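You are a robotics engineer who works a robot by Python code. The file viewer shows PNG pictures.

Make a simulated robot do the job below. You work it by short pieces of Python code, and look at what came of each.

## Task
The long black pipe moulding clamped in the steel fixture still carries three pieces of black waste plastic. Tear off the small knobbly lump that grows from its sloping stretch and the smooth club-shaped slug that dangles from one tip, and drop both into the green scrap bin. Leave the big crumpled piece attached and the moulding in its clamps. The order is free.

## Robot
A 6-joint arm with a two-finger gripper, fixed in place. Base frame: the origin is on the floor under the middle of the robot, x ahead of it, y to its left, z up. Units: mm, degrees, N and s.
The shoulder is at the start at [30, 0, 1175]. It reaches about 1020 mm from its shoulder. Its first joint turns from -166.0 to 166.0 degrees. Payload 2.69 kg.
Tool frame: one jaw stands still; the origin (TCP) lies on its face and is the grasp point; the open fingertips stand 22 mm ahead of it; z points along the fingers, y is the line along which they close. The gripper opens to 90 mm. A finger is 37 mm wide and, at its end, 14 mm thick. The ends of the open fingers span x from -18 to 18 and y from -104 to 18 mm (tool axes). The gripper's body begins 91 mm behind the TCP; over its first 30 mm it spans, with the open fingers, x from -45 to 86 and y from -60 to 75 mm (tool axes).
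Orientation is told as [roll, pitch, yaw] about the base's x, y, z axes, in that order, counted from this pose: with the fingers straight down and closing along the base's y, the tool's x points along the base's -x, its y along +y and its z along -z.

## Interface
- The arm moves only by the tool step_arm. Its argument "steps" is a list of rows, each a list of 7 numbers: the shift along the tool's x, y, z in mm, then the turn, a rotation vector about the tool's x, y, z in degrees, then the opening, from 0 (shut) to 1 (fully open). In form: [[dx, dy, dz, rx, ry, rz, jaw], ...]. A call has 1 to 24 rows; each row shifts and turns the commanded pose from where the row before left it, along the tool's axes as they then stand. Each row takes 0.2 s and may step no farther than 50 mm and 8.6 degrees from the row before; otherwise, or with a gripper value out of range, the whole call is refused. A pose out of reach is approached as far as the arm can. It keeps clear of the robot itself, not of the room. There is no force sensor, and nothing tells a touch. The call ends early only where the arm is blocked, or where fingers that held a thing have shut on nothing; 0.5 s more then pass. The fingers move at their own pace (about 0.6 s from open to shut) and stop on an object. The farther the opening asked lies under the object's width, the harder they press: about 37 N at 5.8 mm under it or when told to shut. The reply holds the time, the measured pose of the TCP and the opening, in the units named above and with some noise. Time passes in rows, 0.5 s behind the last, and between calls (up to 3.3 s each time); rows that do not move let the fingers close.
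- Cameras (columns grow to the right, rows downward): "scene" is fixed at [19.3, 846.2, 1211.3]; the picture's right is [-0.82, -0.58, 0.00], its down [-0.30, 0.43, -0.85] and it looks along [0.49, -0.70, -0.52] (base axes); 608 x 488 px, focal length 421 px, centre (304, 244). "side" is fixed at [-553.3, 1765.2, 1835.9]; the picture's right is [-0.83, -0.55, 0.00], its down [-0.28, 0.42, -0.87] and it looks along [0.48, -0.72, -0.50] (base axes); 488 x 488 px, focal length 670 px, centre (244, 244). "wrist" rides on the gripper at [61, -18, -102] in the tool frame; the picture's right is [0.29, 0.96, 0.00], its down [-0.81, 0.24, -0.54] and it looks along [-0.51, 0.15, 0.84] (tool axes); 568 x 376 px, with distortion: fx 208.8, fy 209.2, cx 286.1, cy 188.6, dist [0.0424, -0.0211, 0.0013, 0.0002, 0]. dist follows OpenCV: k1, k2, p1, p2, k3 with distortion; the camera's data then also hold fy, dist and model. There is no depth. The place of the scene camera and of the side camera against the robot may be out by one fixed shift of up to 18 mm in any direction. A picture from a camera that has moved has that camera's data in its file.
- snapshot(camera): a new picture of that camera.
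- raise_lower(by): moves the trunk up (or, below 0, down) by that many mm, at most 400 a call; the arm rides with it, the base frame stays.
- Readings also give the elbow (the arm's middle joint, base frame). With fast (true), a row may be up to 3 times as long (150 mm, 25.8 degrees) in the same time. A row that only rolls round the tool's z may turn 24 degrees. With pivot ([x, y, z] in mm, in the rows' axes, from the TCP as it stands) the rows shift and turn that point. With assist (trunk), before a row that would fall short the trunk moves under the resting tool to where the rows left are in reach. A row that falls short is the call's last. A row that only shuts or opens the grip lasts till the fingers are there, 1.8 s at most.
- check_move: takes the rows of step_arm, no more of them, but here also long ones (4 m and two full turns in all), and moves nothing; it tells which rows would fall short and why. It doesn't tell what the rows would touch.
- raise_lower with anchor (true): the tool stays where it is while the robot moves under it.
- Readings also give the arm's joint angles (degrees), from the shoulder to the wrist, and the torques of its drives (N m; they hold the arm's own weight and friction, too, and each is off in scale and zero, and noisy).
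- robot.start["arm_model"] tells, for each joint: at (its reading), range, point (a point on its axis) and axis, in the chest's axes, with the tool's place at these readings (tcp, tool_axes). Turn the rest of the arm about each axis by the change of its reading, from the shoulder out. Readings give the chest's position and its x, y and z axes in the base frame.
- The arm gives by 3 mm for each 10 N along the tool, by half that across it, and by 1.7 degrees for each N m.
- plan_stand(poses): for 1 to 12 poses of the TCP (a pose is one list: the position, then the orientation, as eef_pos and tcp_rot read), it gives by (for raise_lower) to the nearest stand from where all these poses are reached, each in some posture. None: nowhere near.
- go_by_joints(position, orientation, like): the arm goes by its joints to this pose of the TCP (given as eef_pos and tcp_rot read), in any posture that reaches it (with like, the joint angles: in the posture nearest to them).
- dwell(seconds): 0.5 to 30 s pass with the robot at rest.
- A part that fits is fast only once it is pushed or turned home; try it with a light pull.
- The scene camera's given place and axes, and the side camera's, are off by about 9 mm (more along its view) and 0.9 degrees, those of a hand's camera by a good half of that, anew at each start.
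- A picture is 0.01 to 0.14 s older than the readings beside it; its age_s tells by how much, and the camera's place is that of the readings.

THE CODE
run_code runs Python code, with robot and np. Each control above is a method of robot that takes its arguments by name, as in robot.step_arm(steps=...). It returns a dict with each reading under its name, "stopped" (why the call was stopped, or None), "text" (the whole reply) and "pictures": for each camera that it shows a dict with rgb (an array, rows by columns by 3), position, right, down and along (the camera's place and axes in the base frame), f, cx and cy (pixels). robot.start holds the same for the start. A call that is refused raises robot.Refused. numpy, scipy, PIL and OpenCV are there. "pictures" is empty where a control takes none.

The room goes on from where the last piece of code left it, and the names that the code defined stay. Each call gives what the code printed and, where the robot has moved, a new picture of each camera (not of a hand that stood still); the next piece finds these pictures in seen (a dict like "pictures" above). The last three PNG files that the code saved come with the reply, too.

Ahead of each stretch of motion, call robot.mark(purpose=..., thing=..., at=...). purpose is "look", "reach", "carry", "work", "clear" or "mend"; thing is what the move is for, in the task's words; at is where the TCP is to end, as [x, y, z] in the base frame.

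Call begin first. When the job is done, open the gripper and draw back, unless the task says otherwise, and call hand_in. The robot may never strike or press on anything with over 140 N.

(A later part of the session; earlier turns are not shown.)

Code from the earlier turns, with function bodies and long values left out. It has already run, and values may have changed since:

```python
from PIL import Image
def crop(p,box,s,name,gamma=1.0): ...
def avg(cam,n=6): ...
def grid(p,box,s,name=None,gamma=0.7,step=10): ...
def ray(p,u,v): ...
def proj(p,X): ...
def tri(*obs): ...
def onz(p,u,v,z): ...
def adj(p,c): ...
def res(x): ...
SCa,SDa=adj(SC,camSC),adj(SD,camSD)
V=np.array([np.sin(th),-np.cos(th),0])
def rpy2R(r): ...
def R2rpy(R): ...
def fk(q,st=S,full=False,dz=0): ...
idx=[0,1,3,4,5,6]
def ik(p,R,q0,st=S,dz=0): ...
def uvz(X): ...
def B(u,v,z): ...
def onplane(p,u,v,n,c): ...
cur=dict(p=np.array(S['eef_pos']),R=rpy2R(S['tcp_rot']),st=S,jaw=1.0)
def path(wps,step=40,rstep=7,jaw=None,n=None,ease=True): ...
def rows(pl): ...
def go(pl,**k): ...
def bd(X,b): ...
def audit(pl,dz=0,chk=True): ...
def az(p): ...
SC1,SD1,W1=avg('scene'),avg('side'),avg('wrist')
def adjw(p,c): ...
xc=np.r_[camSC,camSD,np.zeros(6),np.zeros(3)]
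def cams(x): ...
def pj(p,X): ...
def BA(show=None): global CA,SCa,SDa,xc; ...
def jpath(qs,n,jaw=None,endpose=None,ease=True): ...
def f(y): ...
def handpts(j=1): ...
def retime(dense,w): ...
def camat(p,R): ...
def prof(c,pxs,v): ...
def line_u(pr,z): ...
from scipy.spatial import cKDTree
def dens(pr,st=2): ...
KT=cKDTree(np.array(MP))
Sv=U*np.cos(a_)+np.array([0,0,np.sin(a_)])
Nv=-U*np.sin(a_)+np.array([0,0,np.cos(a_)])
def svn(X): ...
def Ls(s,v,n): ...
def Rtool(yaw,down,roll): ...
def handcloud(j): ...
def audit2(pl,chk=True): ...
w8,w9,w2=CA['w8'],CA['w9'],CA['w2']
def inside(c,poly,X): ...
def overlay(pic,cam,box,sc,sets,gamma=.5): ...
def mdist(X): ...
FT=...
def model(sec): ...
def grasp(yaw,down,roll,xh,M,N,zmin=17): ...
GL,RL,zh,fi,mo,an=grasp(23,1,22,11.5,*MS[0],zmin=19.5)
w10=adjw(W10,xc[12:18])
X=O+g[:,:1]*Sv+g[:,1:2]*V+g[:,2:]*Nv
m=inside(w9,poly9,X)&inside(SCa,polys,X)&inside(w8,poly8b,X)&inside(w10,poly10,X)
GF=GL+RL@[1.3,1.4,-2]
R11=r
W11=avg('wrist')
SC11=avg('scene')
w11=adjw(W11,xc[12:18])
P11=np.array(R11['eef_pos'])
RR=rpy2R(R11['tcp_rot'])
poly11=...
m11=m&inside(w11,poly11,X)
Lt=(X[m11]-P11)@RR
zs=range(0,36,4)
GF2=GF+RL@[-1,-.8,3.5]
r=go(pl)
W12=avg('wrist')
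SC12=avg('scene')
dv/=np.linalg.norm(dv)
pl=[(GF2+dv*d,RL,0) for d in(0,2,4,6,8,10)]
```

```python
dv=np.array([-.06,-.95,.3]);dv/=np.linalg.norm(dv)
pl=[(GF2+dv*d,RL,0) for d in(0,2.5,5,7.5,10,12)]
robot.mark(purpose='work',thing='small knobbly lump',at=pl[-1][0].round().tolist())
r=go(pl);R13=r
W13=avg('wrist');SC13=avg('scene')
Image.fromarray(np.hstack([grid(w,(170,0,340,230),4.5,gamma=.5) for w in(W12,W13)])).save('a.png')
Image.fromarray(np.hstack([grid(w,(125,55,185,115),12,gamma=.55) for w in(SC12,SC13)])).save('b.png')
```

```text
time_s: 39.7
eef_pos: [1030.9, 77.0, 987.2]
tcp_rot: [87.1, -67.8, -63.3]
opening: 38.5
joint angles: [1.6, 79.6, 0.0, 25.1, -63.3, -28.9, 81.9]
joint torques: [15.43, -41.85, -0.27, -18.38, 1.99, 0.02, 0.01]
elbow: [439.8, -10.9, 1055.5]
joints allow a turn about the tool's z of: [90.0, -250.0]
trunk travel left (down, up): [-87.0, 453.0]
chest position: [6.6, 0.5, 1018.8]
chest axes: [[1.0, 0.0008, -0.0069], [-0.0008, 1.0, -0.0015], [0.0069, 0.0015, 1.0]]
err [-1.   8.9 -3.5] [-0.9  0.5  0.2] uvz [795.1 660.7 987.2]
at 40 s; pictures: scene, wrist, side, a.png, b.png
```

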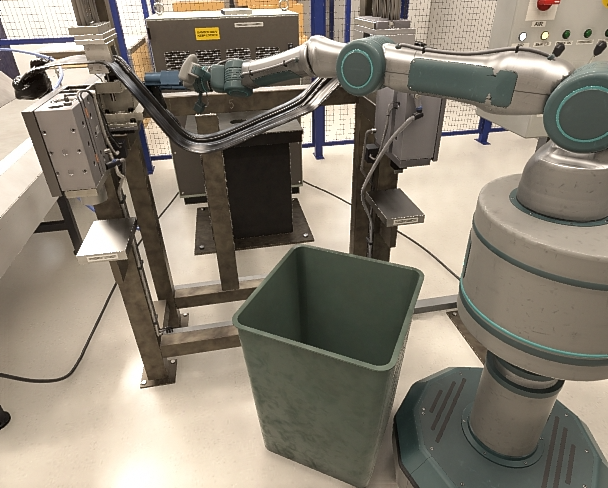

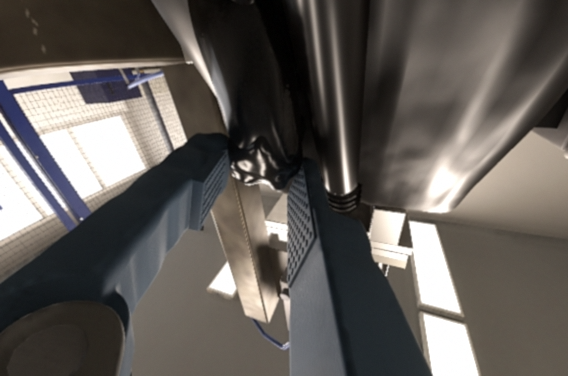

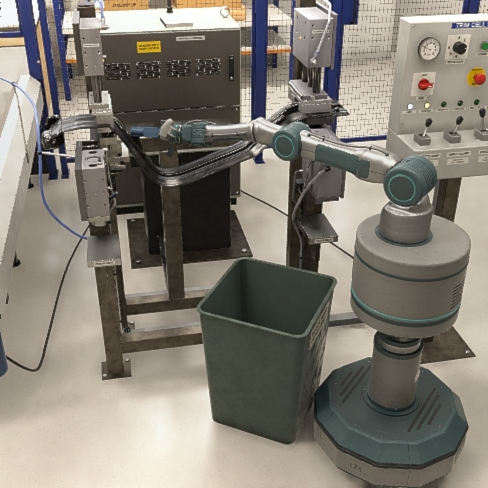

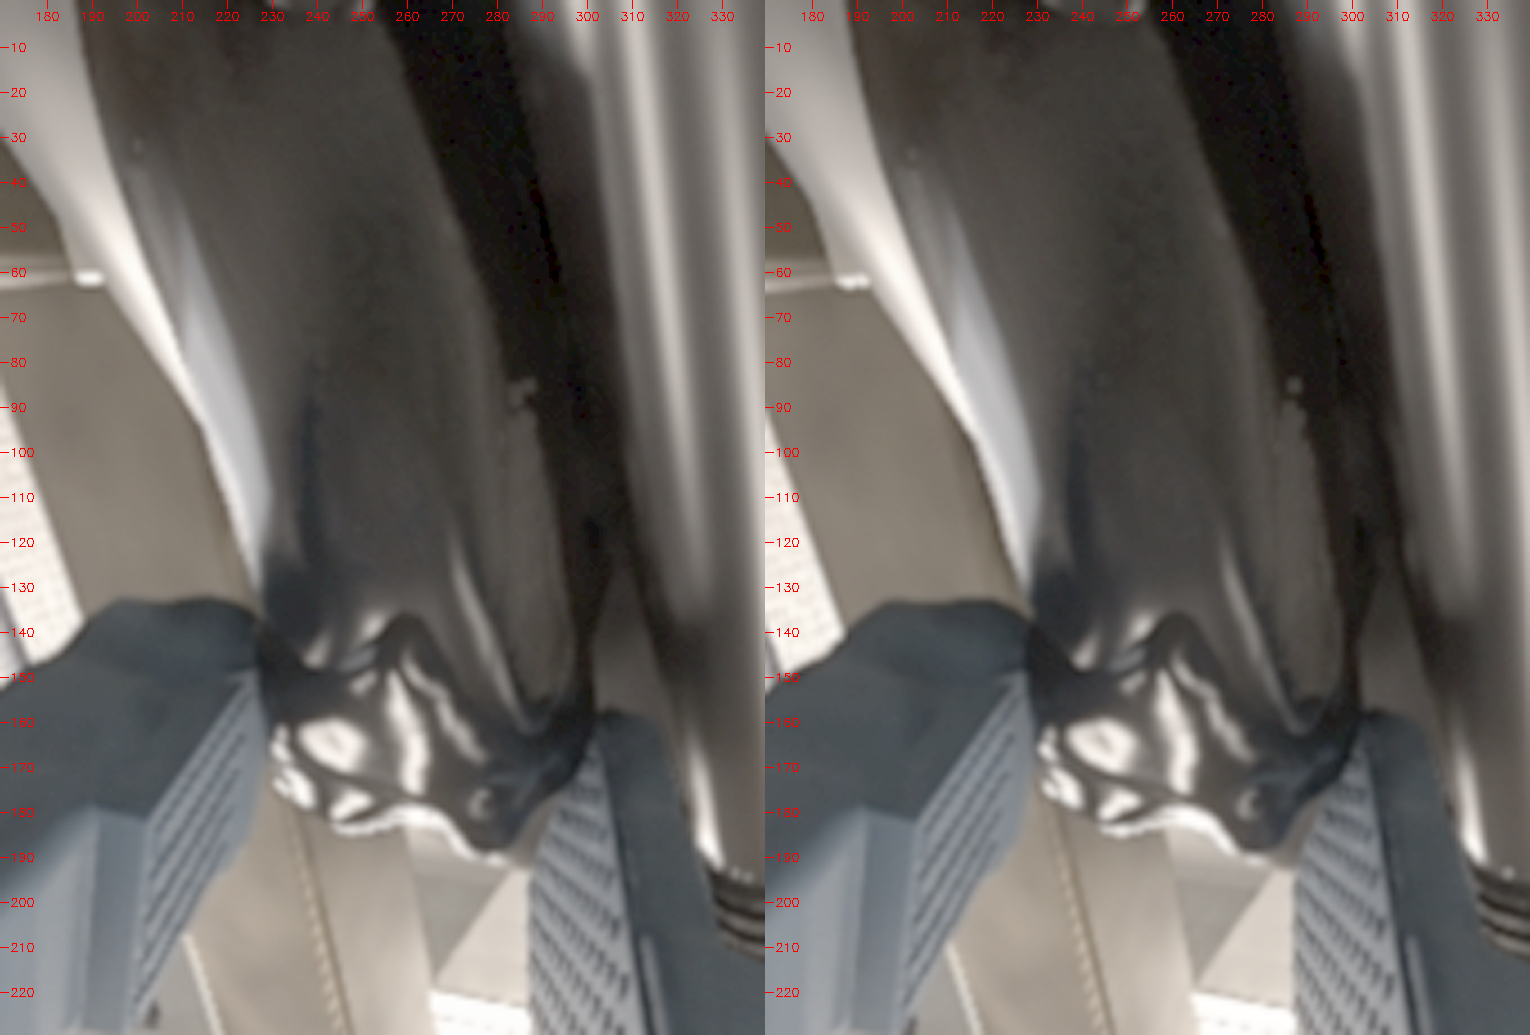

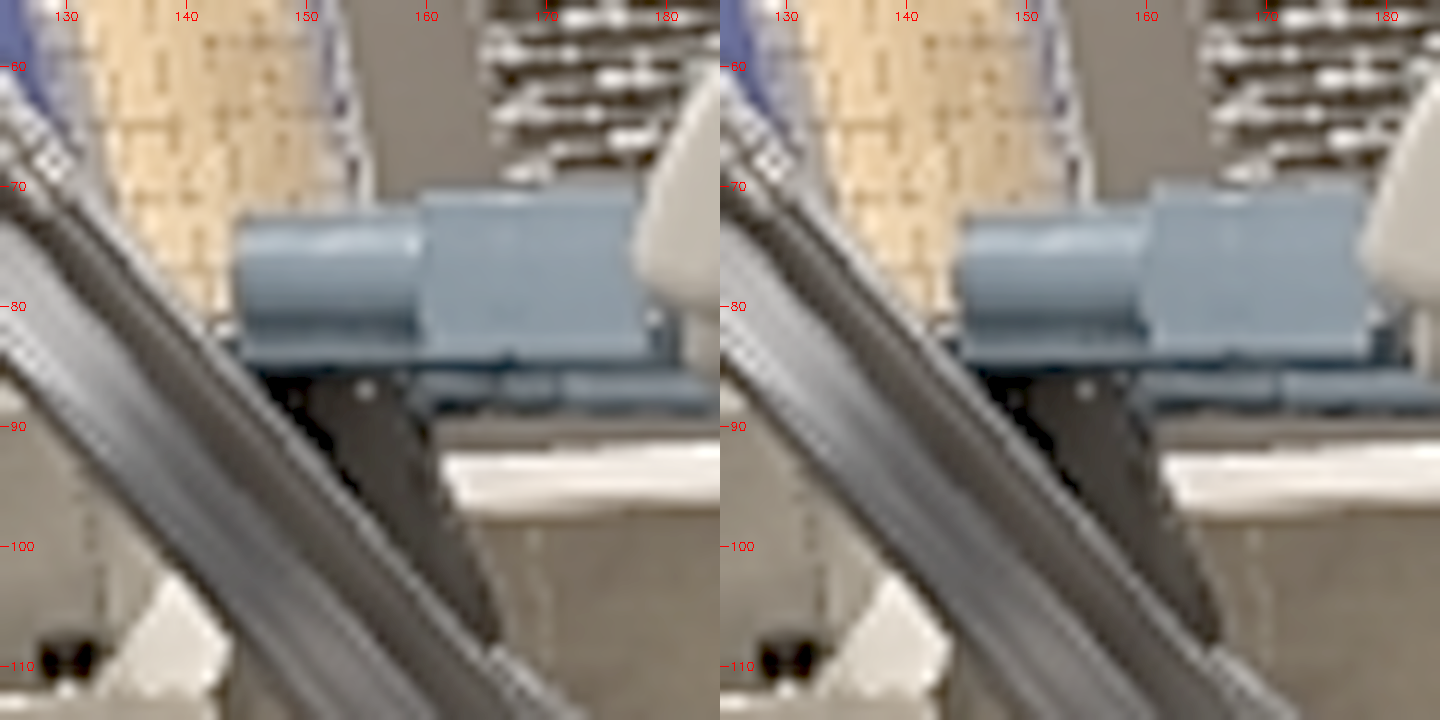

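```python
p0=cur['p'].copy();d2=np.array([-.5,-.65,.57]);d2/=np.linalg.norm(d2)
pl=[(p0+d2*d,RL,0) for d in(2,4,6,8)]
robot.mark(purpose='work',thing='small knobbly lump',at=pl[-1][0].round().tolist())
r=go(pl);R14=r
W14=avg('wrist');SC14=avg('scene')
Image.fromarray(np.hstack([grid(w,(170,0,340,230),4.5,gamma=.5) for w in(W13,W14)])).save('a.png')
Image.fromarray(np.hstack([grid(w,(125,55,185,115),12,gamma=.55) for w in(SC13,SC14)])).save('b.png')
```

```text
time_s: 40.9
eef_pos: [1025.8, 61.9, 994.2]
tcp_rot: [87.1, -68.0, -64.2]
opening: 39.5
joint angles: [2.3, 76.6, 0.0, 30.5, -59.7, -29.8, 77.5]
joint torques: [-0.53, -34.54, -0.24, -15.31, 0.72, -0.77, 0.27]
elbow: [435.3, -16.6, 1077.1]
joints allow a turn about the tool's z of: [90.0, -250.0]
trunk travel left (down, up): [-87.0, 453.0]
chest position: [4.5, 0.3, 1019.8]
chest axes: [[1.0, -0.0006, -0.0049], [0.0006, 1.0, 0.0], [0.0049, 0.0, 1.0]]
err [-2.1 -1.  -1.1] [-0.1  0.1 -0. ] uvz [780.9 668.1 994.2]
at 42 s; pictures: scene, wrist, side, a.png, b.png
```

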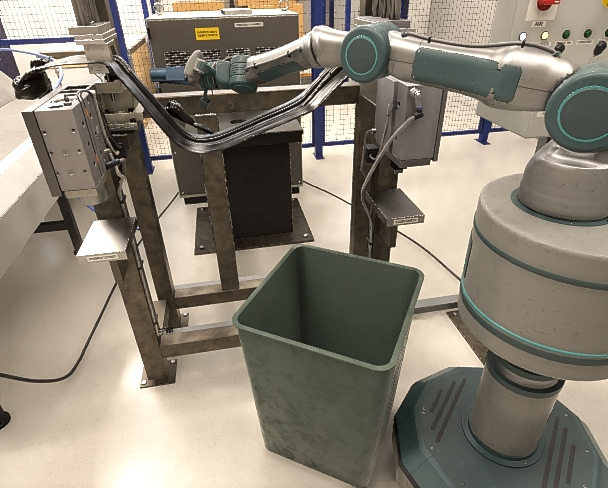

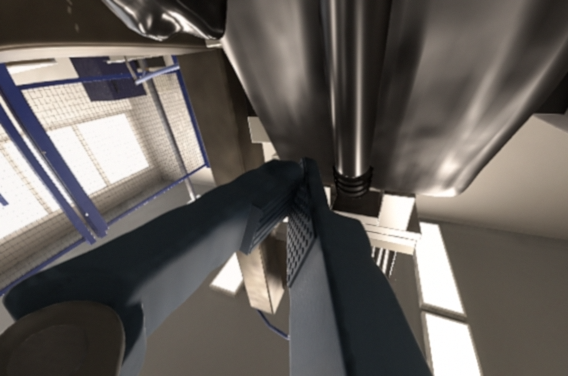

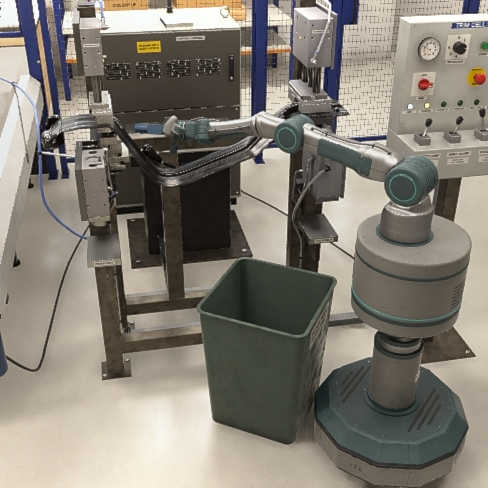

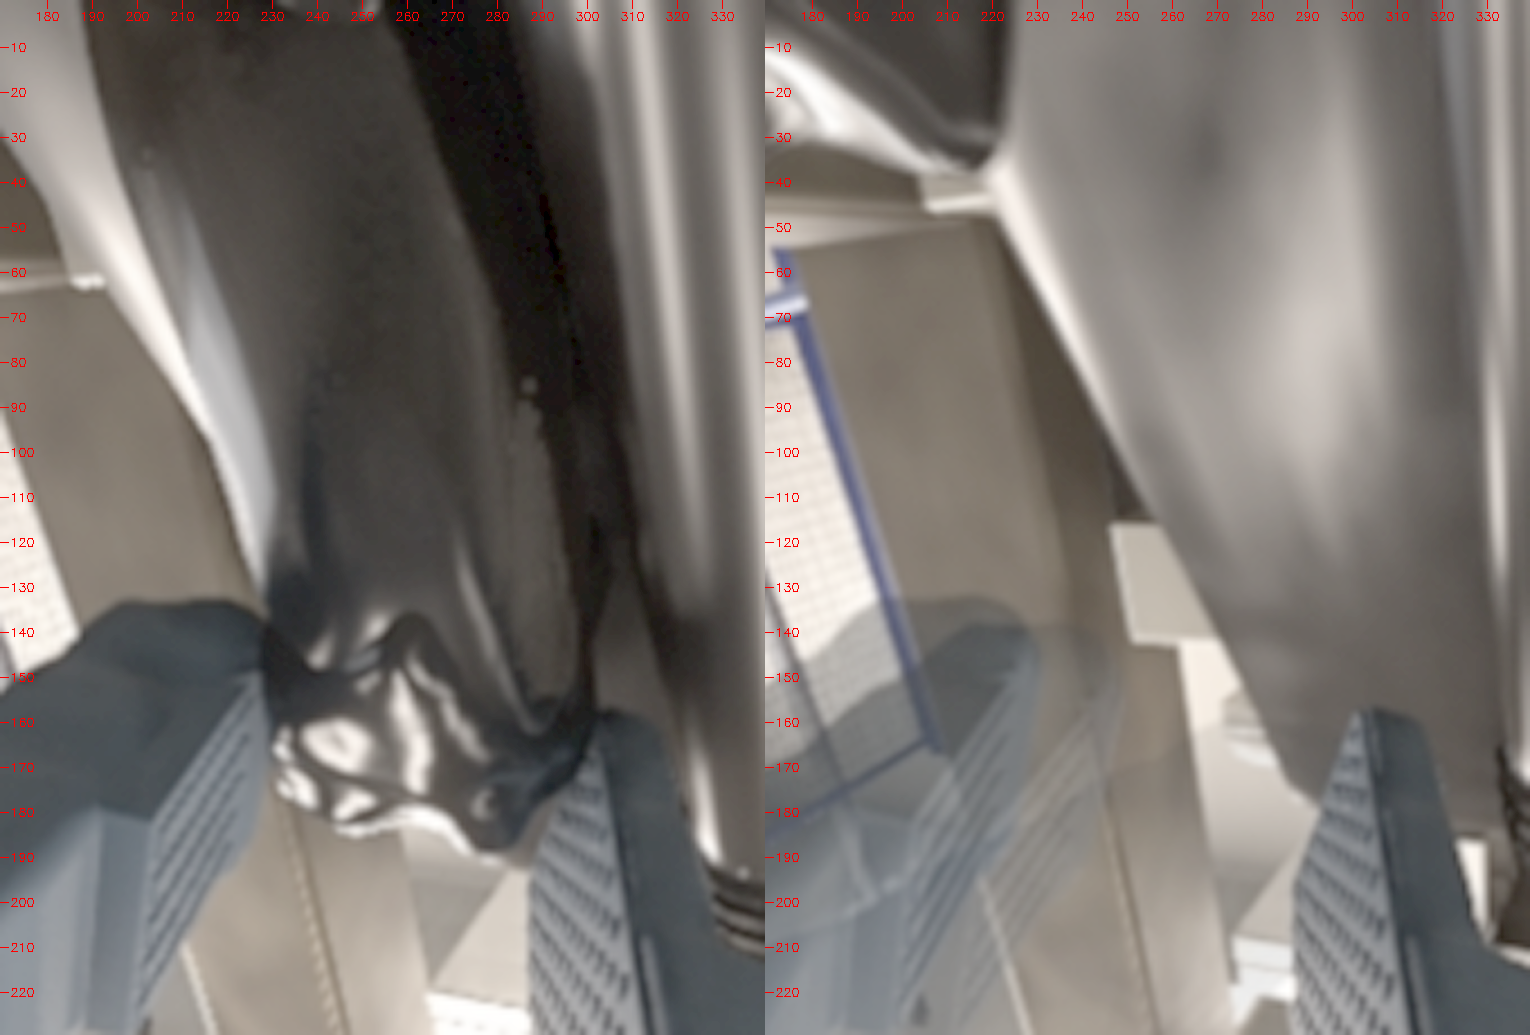

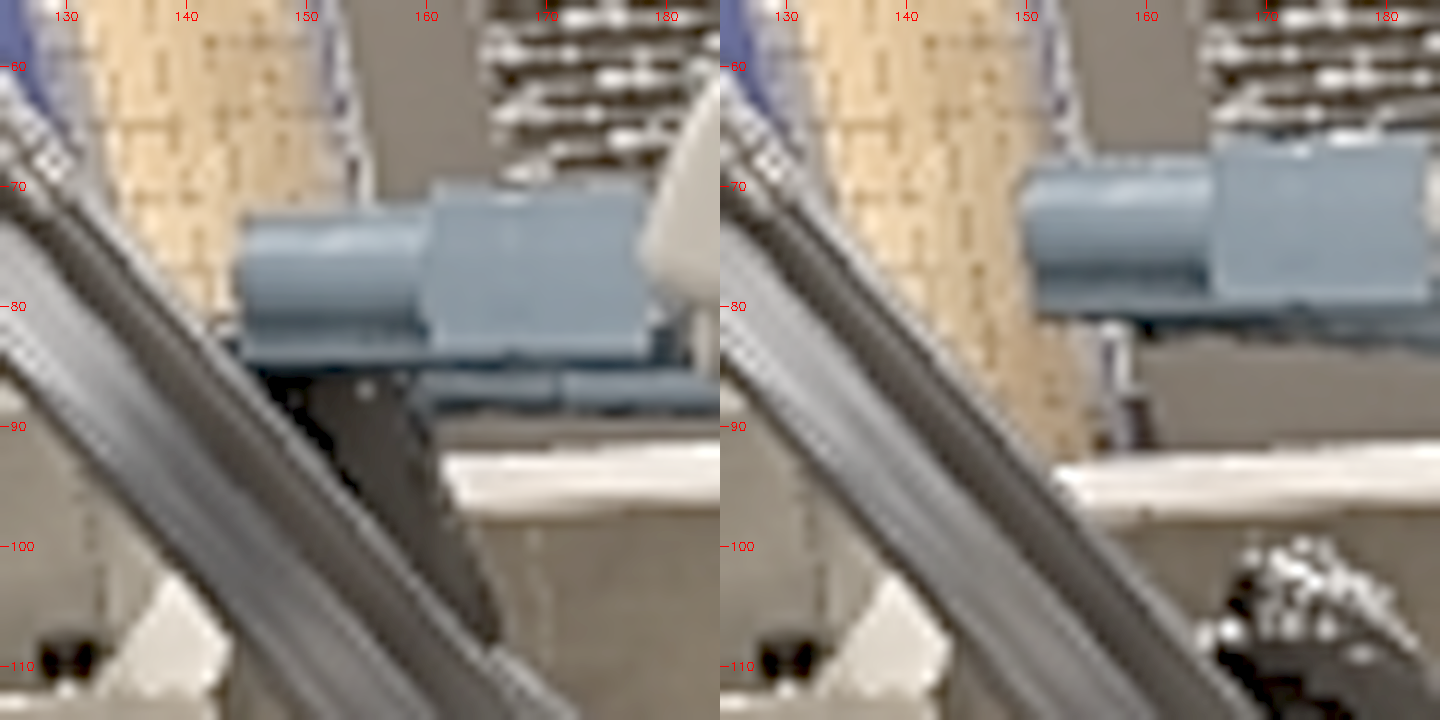

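```python
W15=avg('wrist');SC15=avg('scene');SD15=avg('side')
Image.fromarray(np.hstack([grid(SC15,(150,85,230,160),9,gamma=.5,step=5),grid(SD15,(130,132,190,188),12.05,gamma=.5,step=5)[:675]])).save('a.png')
grid(W15,(70,0,340,110),5.5,'b.png',gamma=.5)
Image.fromarray(np.hstack([grid(SC1,(150,85,230,160),9,gamma=.5,step=5),grid(SD1,(130,132,190,188),12.05,gamma=.5,step=5)[:675]])).save('c.png')
print(np.abs(SC15['rgb'][95:140,160:220].astype(int)-SC14['rgb'][95:140,160:220]).max(),np.abs(W15['rgb'][0:45,100:225].astype(int)-seen['wrist']['rgb'][0:45,100:225]).mean())
```

```text
2 4.002488888888889
at 42 s; pictures: a.png, b.png, c.png
```

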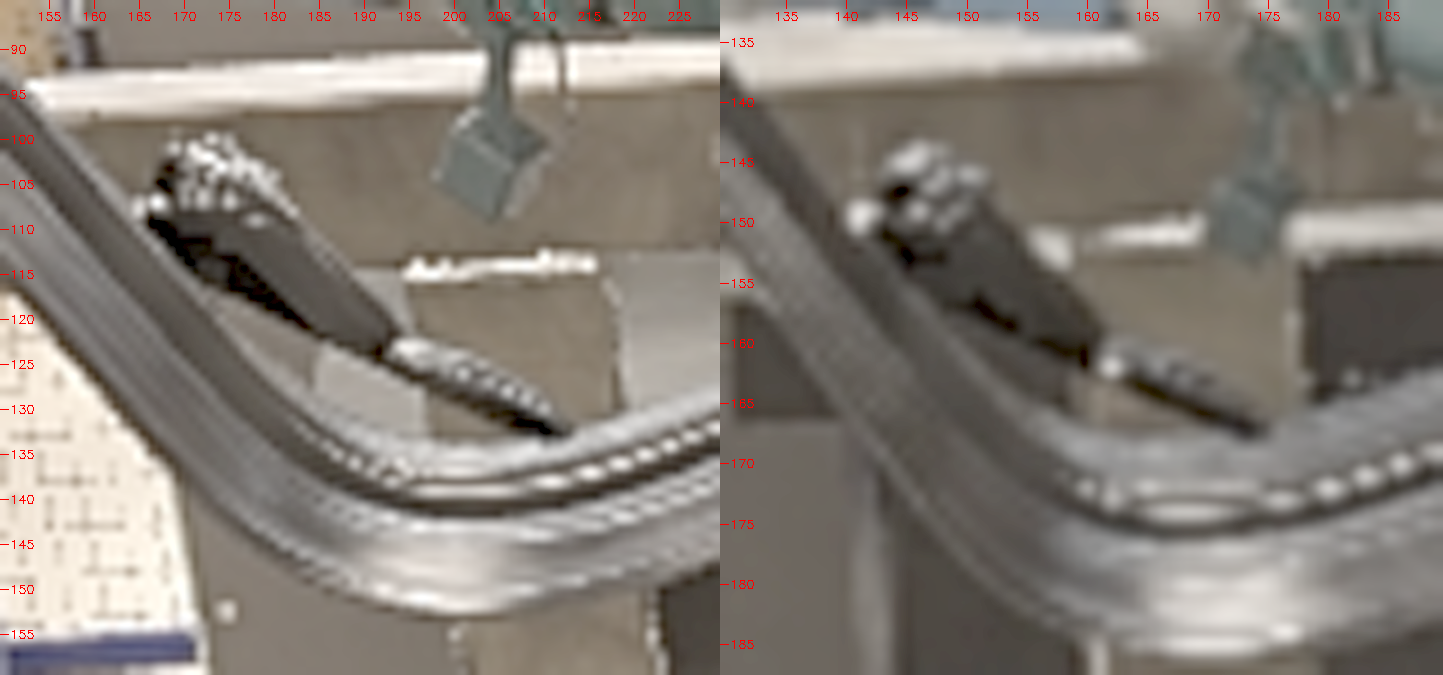

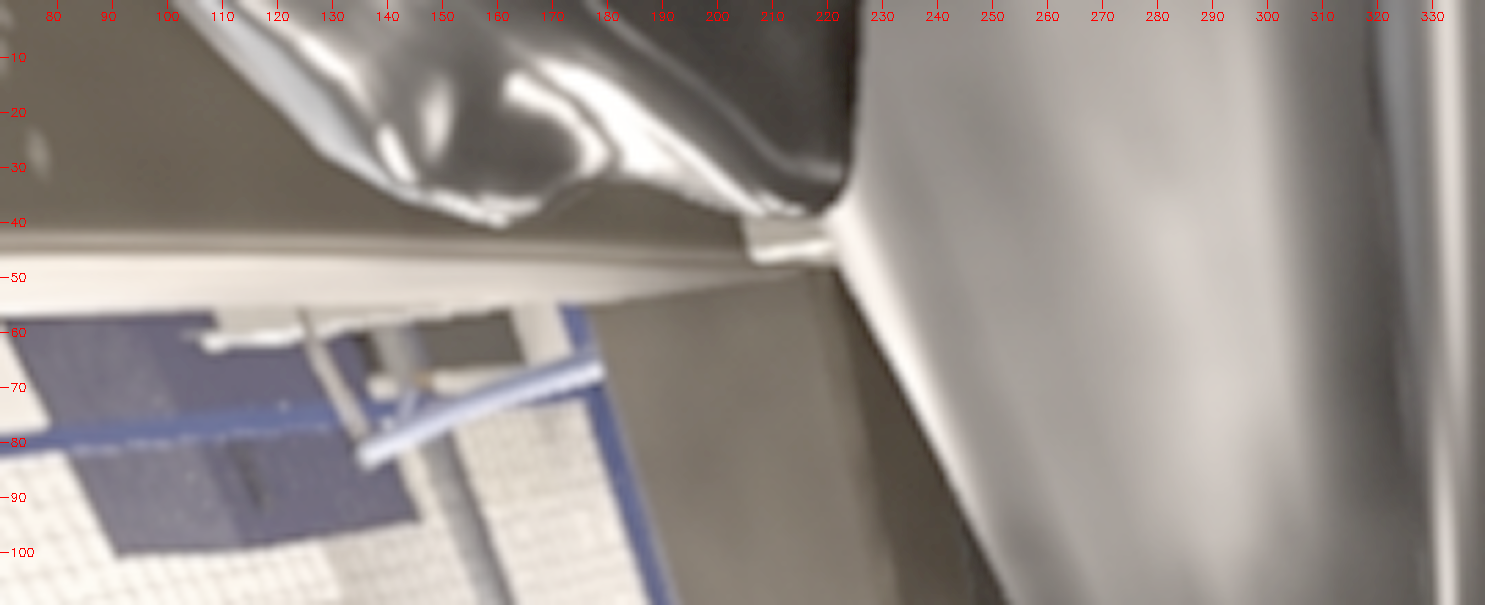

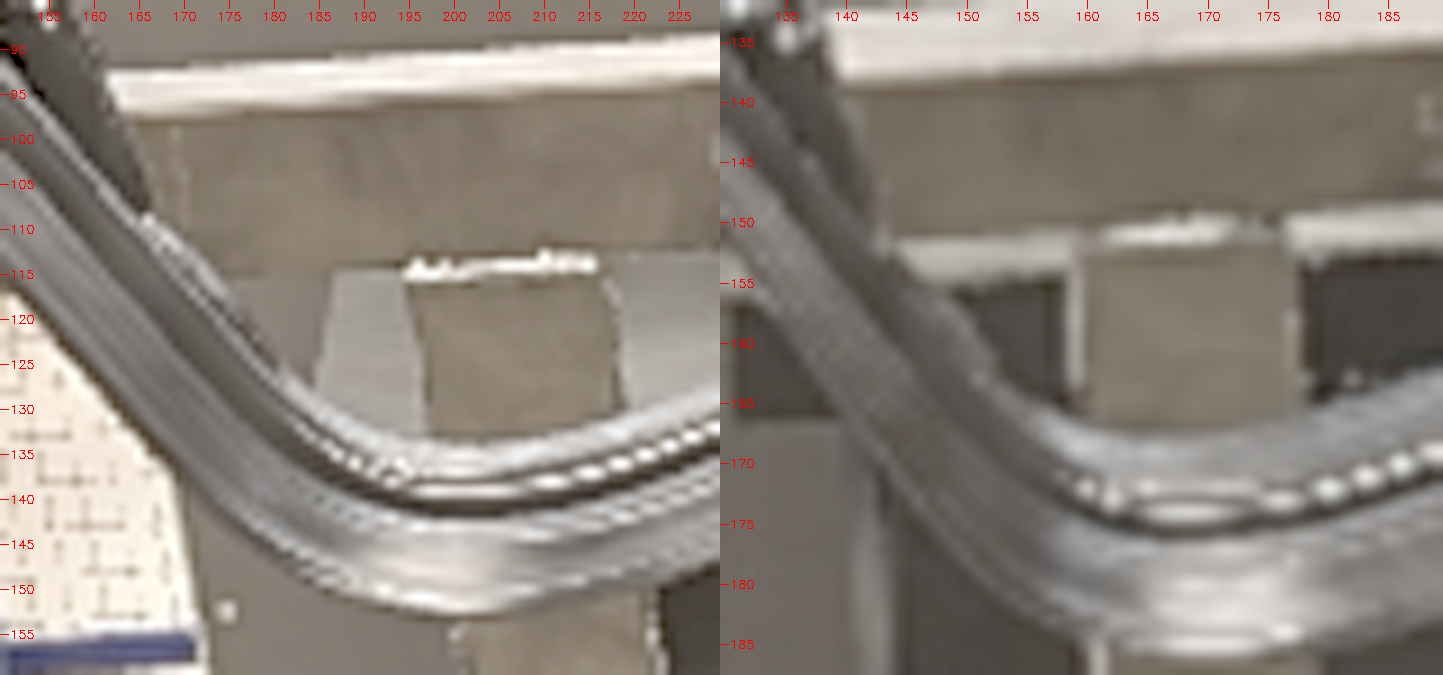

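```python
w15=adjw(W15,xc[12:18])
for nm,obs in[('foot',[(SCa,166,108),(SDa,141.3,149.7),(w15,219,34)]),('topknob',[(SCa,169,101),(SDa,144,145),(w15,162,37)]),('topknob2',[(SCa,173.5,100),(SDa,146.5,144),(w15,162,37)]),('neck',[(SCa,193,123.5),(SDa,161,161)]),('tip',[(SCa,213,132.5),(SDa,175.3,167.5)])]:
    X_,e=tri(*obs);print(nm,uvz(X_),svn(X_),e)
outl=[(165,108),(167,104),(169,100.5),(174,99.5),(180,103),(186,111),(193,121),(203,125),(213,132.5),(202,130),(191,125),(181,120.5),(171,115)]
for v in(680,700):print(prof(SCa,outl,v).T)
print('rear edge',prof(SCa,[(183,128),(190,132),(200,133.3),(210,133),(220,130.5),(228,127.5)],704).T)
print('rib hi',prof(SCa,[(183,132),(190,136.5),(200,139),(210,138),(220,135),(228,132)],636).T)
```

```text
foot [786.3 689.7 910.1] [-65.3 689.7  11.4] [ 6.5  5.2 11.5]
topknob [776.2 713.7 917. ] [-64.7 713.7  23.6] [1.3 3.7 3.9]
topknob2 [765.1 704.6 920.9] [-67.1 704.6  35.2] [1.7 1.9 1. ]
neck [718.3 688.9 854.9] [-147.8  688.9   40.8] [0. 0.]
tip [665.5 696.4 821.8] [-203.5  696.4   68.8] [0.5 0.5]
[[787.3 779.9 772.7 758.7 744.1 731.4 716.4 689.9 664.3 694.9 723.8 749.7
  774.6]
 [905.9 916.4 925.6 927.4 917.  893.9 864.5 851.  827.  836.7 853.4 868.2
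  885.5]]
[[790.3 782.7 775.4 761.2 746.4 733.4 718.2 691.3 665.2 696.3 725.8 752.
  777.3]
 [901.3 912.  921.3 923.2 912.6 889.2 859.2 845.6 821.1 831.  848.  863.
  880.6]]
rear edge [[750.5 732.3 703.9 674.5 644.  619.3]
 [839.7 826.4 820.4 819.1 824.5 831.8]]
rib hi [[744.6 727.6 701.  672.7 643.5 619.9]
 [847.3 833.2 823.9 824.7 831.2 838.2]]
at 42 s; pictures: none, as the robot has not moved
```

```python
CM=B(750,694,888);av=B(.82,0,.57);print(CM)
def handcloud2(j):
    H,nf=handcloud(j);return H[:nf],np.vstack([H[nf+8:]])
def audit3(pl,chk=False):
    q=np.array(cur['st']['joint angles'])
    for p,R,j in pl:
        q,e=ik(p,R,q,cur['st']);F,Bd=handcloud2(j)
        _,_,pp=fk(q,cur['st'],True);A=np.array([pp[3]+(pp[5]-pp[3])*t for t in np.linspace(0,1,15)]+[pp[1]+(pp[3]-pp[1])*t for t in np.linspace(0,1,15)])
        print(uvz(p).round(),q[idx].round(),'e%.1f'%e,'fing %.0f cam %.0f body %.0f beam %.0f armbox %.0f'%(KT.query(p+F@R.T)[0].min(),KT.query(p+R@[68,-20,-114])[0]-22,KT.query(p+Bd@R.T)[0].min(),bd(p+np.vstack([F,Bd])@R.T,((120,1000),(782,850),(840,925))),bd(A,((116,217),(340,540),(800,1000)))-60))
    if chk:print(robot.check_move(steps=rows(pl))['text'])
for yaw,down in[(28,20),(26,24),(28,24),(22,28),(25,28)]:
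    roll=min(np.arange(-30,40,1.),key=lambda r_:abs(Rtool(yaw,down,r_)[:,1]@av));R=Rtool(yaw,down,roll)
    print(yaw,down,roll,end=' ');audit3([(CM-R@[3,-19,8],R,.7)])
Rm_=Rtool(28,24,10);pm=CM-Rm_@[8,-24,72]
pl=path([(pm,Rm_)],n=7,jaw=.75);audit3(pl,True)
print(proj(camat(pm,Rm_),[CM,B(780,700,915),B(718,690,855),B(665,696,822)]))
```

```text
[1021.6   21.8  888. ]
28 20 -16.0 [747. 673. 889.] [   5.   84.   20. -106.  -32.   80.] e0.0 fing 5 cam 14 body 34 beam 32 armbox 5
26 24 -17.0 [748. 673. 889.] [   4.   84.   18. -117.  -31.   91.] e0.0 fing 5 cam 18 body 50 beam 32 armbox 10
28 24 -15.0 [747. 673. 889.] [   5.   87.   12. -120.  -35.   96.] e2.3 fing 6 cam 19 body 49 beam 32 armbox 3
22 28 -20.0 [749. 673. 889.] [   3.   82.   19. -129.  -29.  100.] e0.0 fing 5 cam 24 body 61 beam 33 armbox 22
25 28 -17.0 [748. 673. 889.] [   4.   86.   12. -131.  -34.  104.] e2.8 fing 6 cam 25 body 63 beam 32 armbox 11
[776. 668. 990.] [  3.  77.  29. -65. -29.  81.] e0.0 fing 19 cam 70 body 70 beam 52 armbox 41
[762. 666. 979.] [  4.  74.  36. -68. -30.  81.] e0.0 fing 24 cam 60 body 69 beam 51 armbox 52
[747. 663. 967.] [  4.  71.  40. -73. -31.  82.] e0.0 fing 30 cam 51 body 68 beam 49 armbox 62
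[733. 661. 956.] [  5.  69.  44. -79. -31.  83.] e0.0 fing 37 cam 42 body 69 beam 47 armbox 70
[719. 659. 945.] [  6.  68.  47. -85. -31.  86.] e0.0 fing 44 cam 34 body 67 beam 46 armbox 78
[705. 657. 934.] [  7.  66.  49. -91. -32.  88.] e0.0 fing 51 cam 27 body 64 beam 45 armbox 84
[698. 656. 928.] [  7.  66.  50. -95. -32.  90.] e0.0 fing 54 cam 23 body 63 beam 46 armbox 87
every row is in reach
[[261.  127.8]
 [262.9 160.6]
 [254.9  67.1]
 [198.9 -82.9]]
at 42 s; pictures: scene, wrist, side
```

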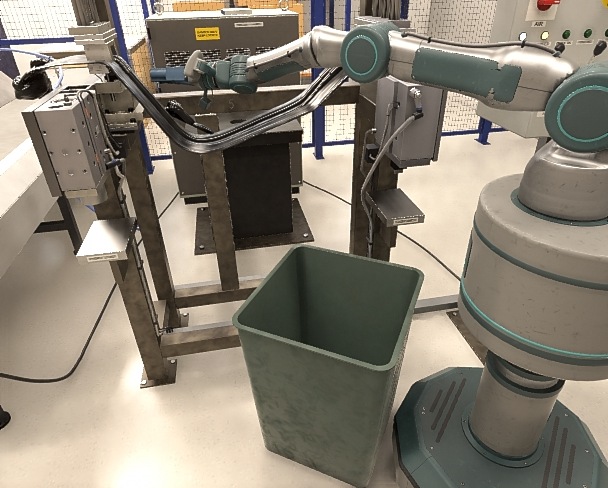

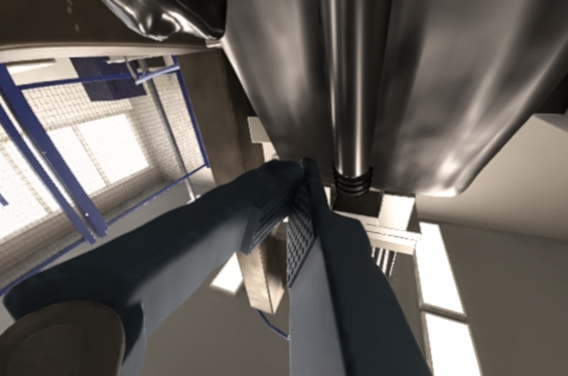

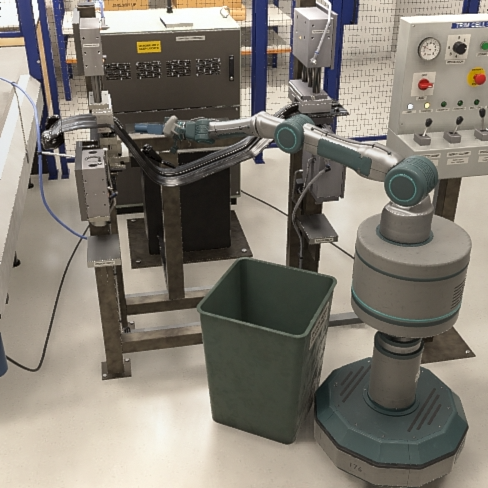

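```python
LO=np.array([B(u,v,z) for v in range(672,722,4) for u,z in dens(prof(SCa,outl+outl[:1],690))]);KL=cKDTree(LO)
Rm_=Rtool(27,24,-12);pm=CM-Rm_@[9,-24,74]
pl=path([(B(738,656,979),Rtool(25,11,8)),(pm,Rm_)],n=9,jaw=.75);audit3(pl,True)
print([round(min(KL.query(p+handcloud2(j_)[0]@R.T)[0].min() for j_ in(0,.3,.5,.75))) for p,R,j in pl])
print(proj(camat(pm,Rm_),[CM,B(780,700,915),B(718,690,855),B(665,696,822)]))
```

```text
[776. 667. 994.] [  3.  77.  30. -63. -29.  79.] e0.0 fing 20 cam 73 body 73 beam 55 armbox 45
[762. 662. 990.] [  3.  72.  38. -64. -30.  74.] e0.0 fing 29 cam 69 body 76 beam 57 armbox 62
[748. 659. 985.] [  4.  69.  44. -67. -31.  71.] e0.0 fing 38 cam 64 body 79 beam 58 armbox 76
[736. 656. 978.] [  4.  67.  48. -70. -31.  68.] e0.0 fing 45 cam 58 body 81 beam 58 armbox 86
[725. 653. 968.] [  5.  65.  50. -75. -31.  67.] e0.0 fing 50 cam 51 body 77 beam 57 armbox 92
[716. 652. 956.] [  6.  65.  52. -79. -31.  66.] e0.0 fing 52 cam 43 body 72 beam 55 armbox 95
[707. 651. 943.] [  6.  64.  53. -83. -31.  65.] e0.0 fing 53 cam 34 body 68 beam 53 armbox 96
[698. 651. 929.] [  6.  64.  53. -88. -31.  63.] e0.0 fing 54 cam 25 body 64 beam 52 armbox 95
[694. 650. 922.] [  7.  64.  54. -90. -30.  63.] e0.0 fing 54 cam 21 body 62 beam 52 armbox 95
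every row is in reach
[28, 30, 32, 30, 27, 24, 24, 26, 27]
[[261.5 126. ]
 [249.7 155.8]
 [279.8  70.8]
 [290.7 -79.7]]
at 42 s; pictures: scene, wrist, side
```

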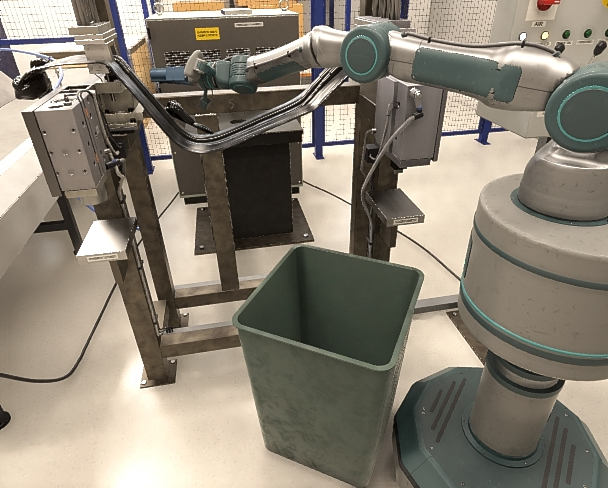

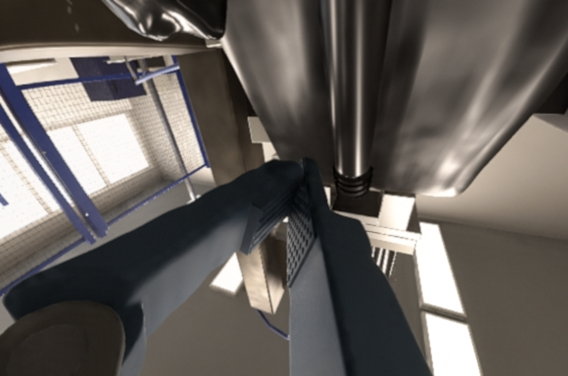

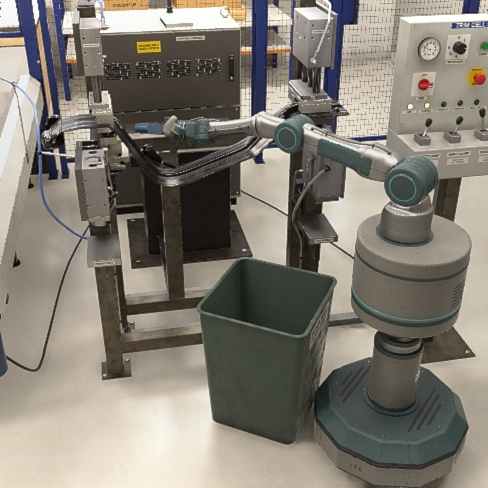

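```python
robot.mark(purpose='mend',thing='small knobbly lump',at=[1006,35,889])
r=go(pl[:7]);R16=r
W16=avg('wrist');SC16=avg('scene');SD16=avg('side');w16=adjw(W16,xc[12:18])
grid(W16,(170,0,390,200),6.5,'a.png',gamma=.5)
print(proj(w16,[CM,B(780,700,915),B(718,690,855)]))
grid(SC16,(150,70,260,160),10,'b.png',gamma=.5);
```

```text
time_s: 44.3
eef_pos: [960.6, 23.4, 944.6]
tcp_rot: [-14.6, -69.4, 42.4]
opening: 67.2
joint angles: [6.0, 63.0, 0.0, 54.7, -82.1, -30.9, 63.0]
joint torques: [0.21, -32.88, -0.26, -13.98, 0.89, -0.42, 0.19]
elbow: [406.7, -38.9, 1169.1]
joints allow a turn about the tool's z of: [110.0, -230.0]
trunk travel left (down, up): [-87.0, 453.0]
chest position: [4.2, 0.2, 1019.8]
chest axes: [[1.0, 0.0, -0.0046], [0.0, 1.0, 0.0003], [0.0046, -0.0003, 1.0]]
err [-0.1  0.9  1.6] [-0.3  0.  -0. ] uvz [707.3 650.5 944.6]
[[264.5  89.6]
 [256.5 128.4]
 [276.9  12.8]]
at 44 s; pictures: scene, wrist, side, a.png, b.png
```

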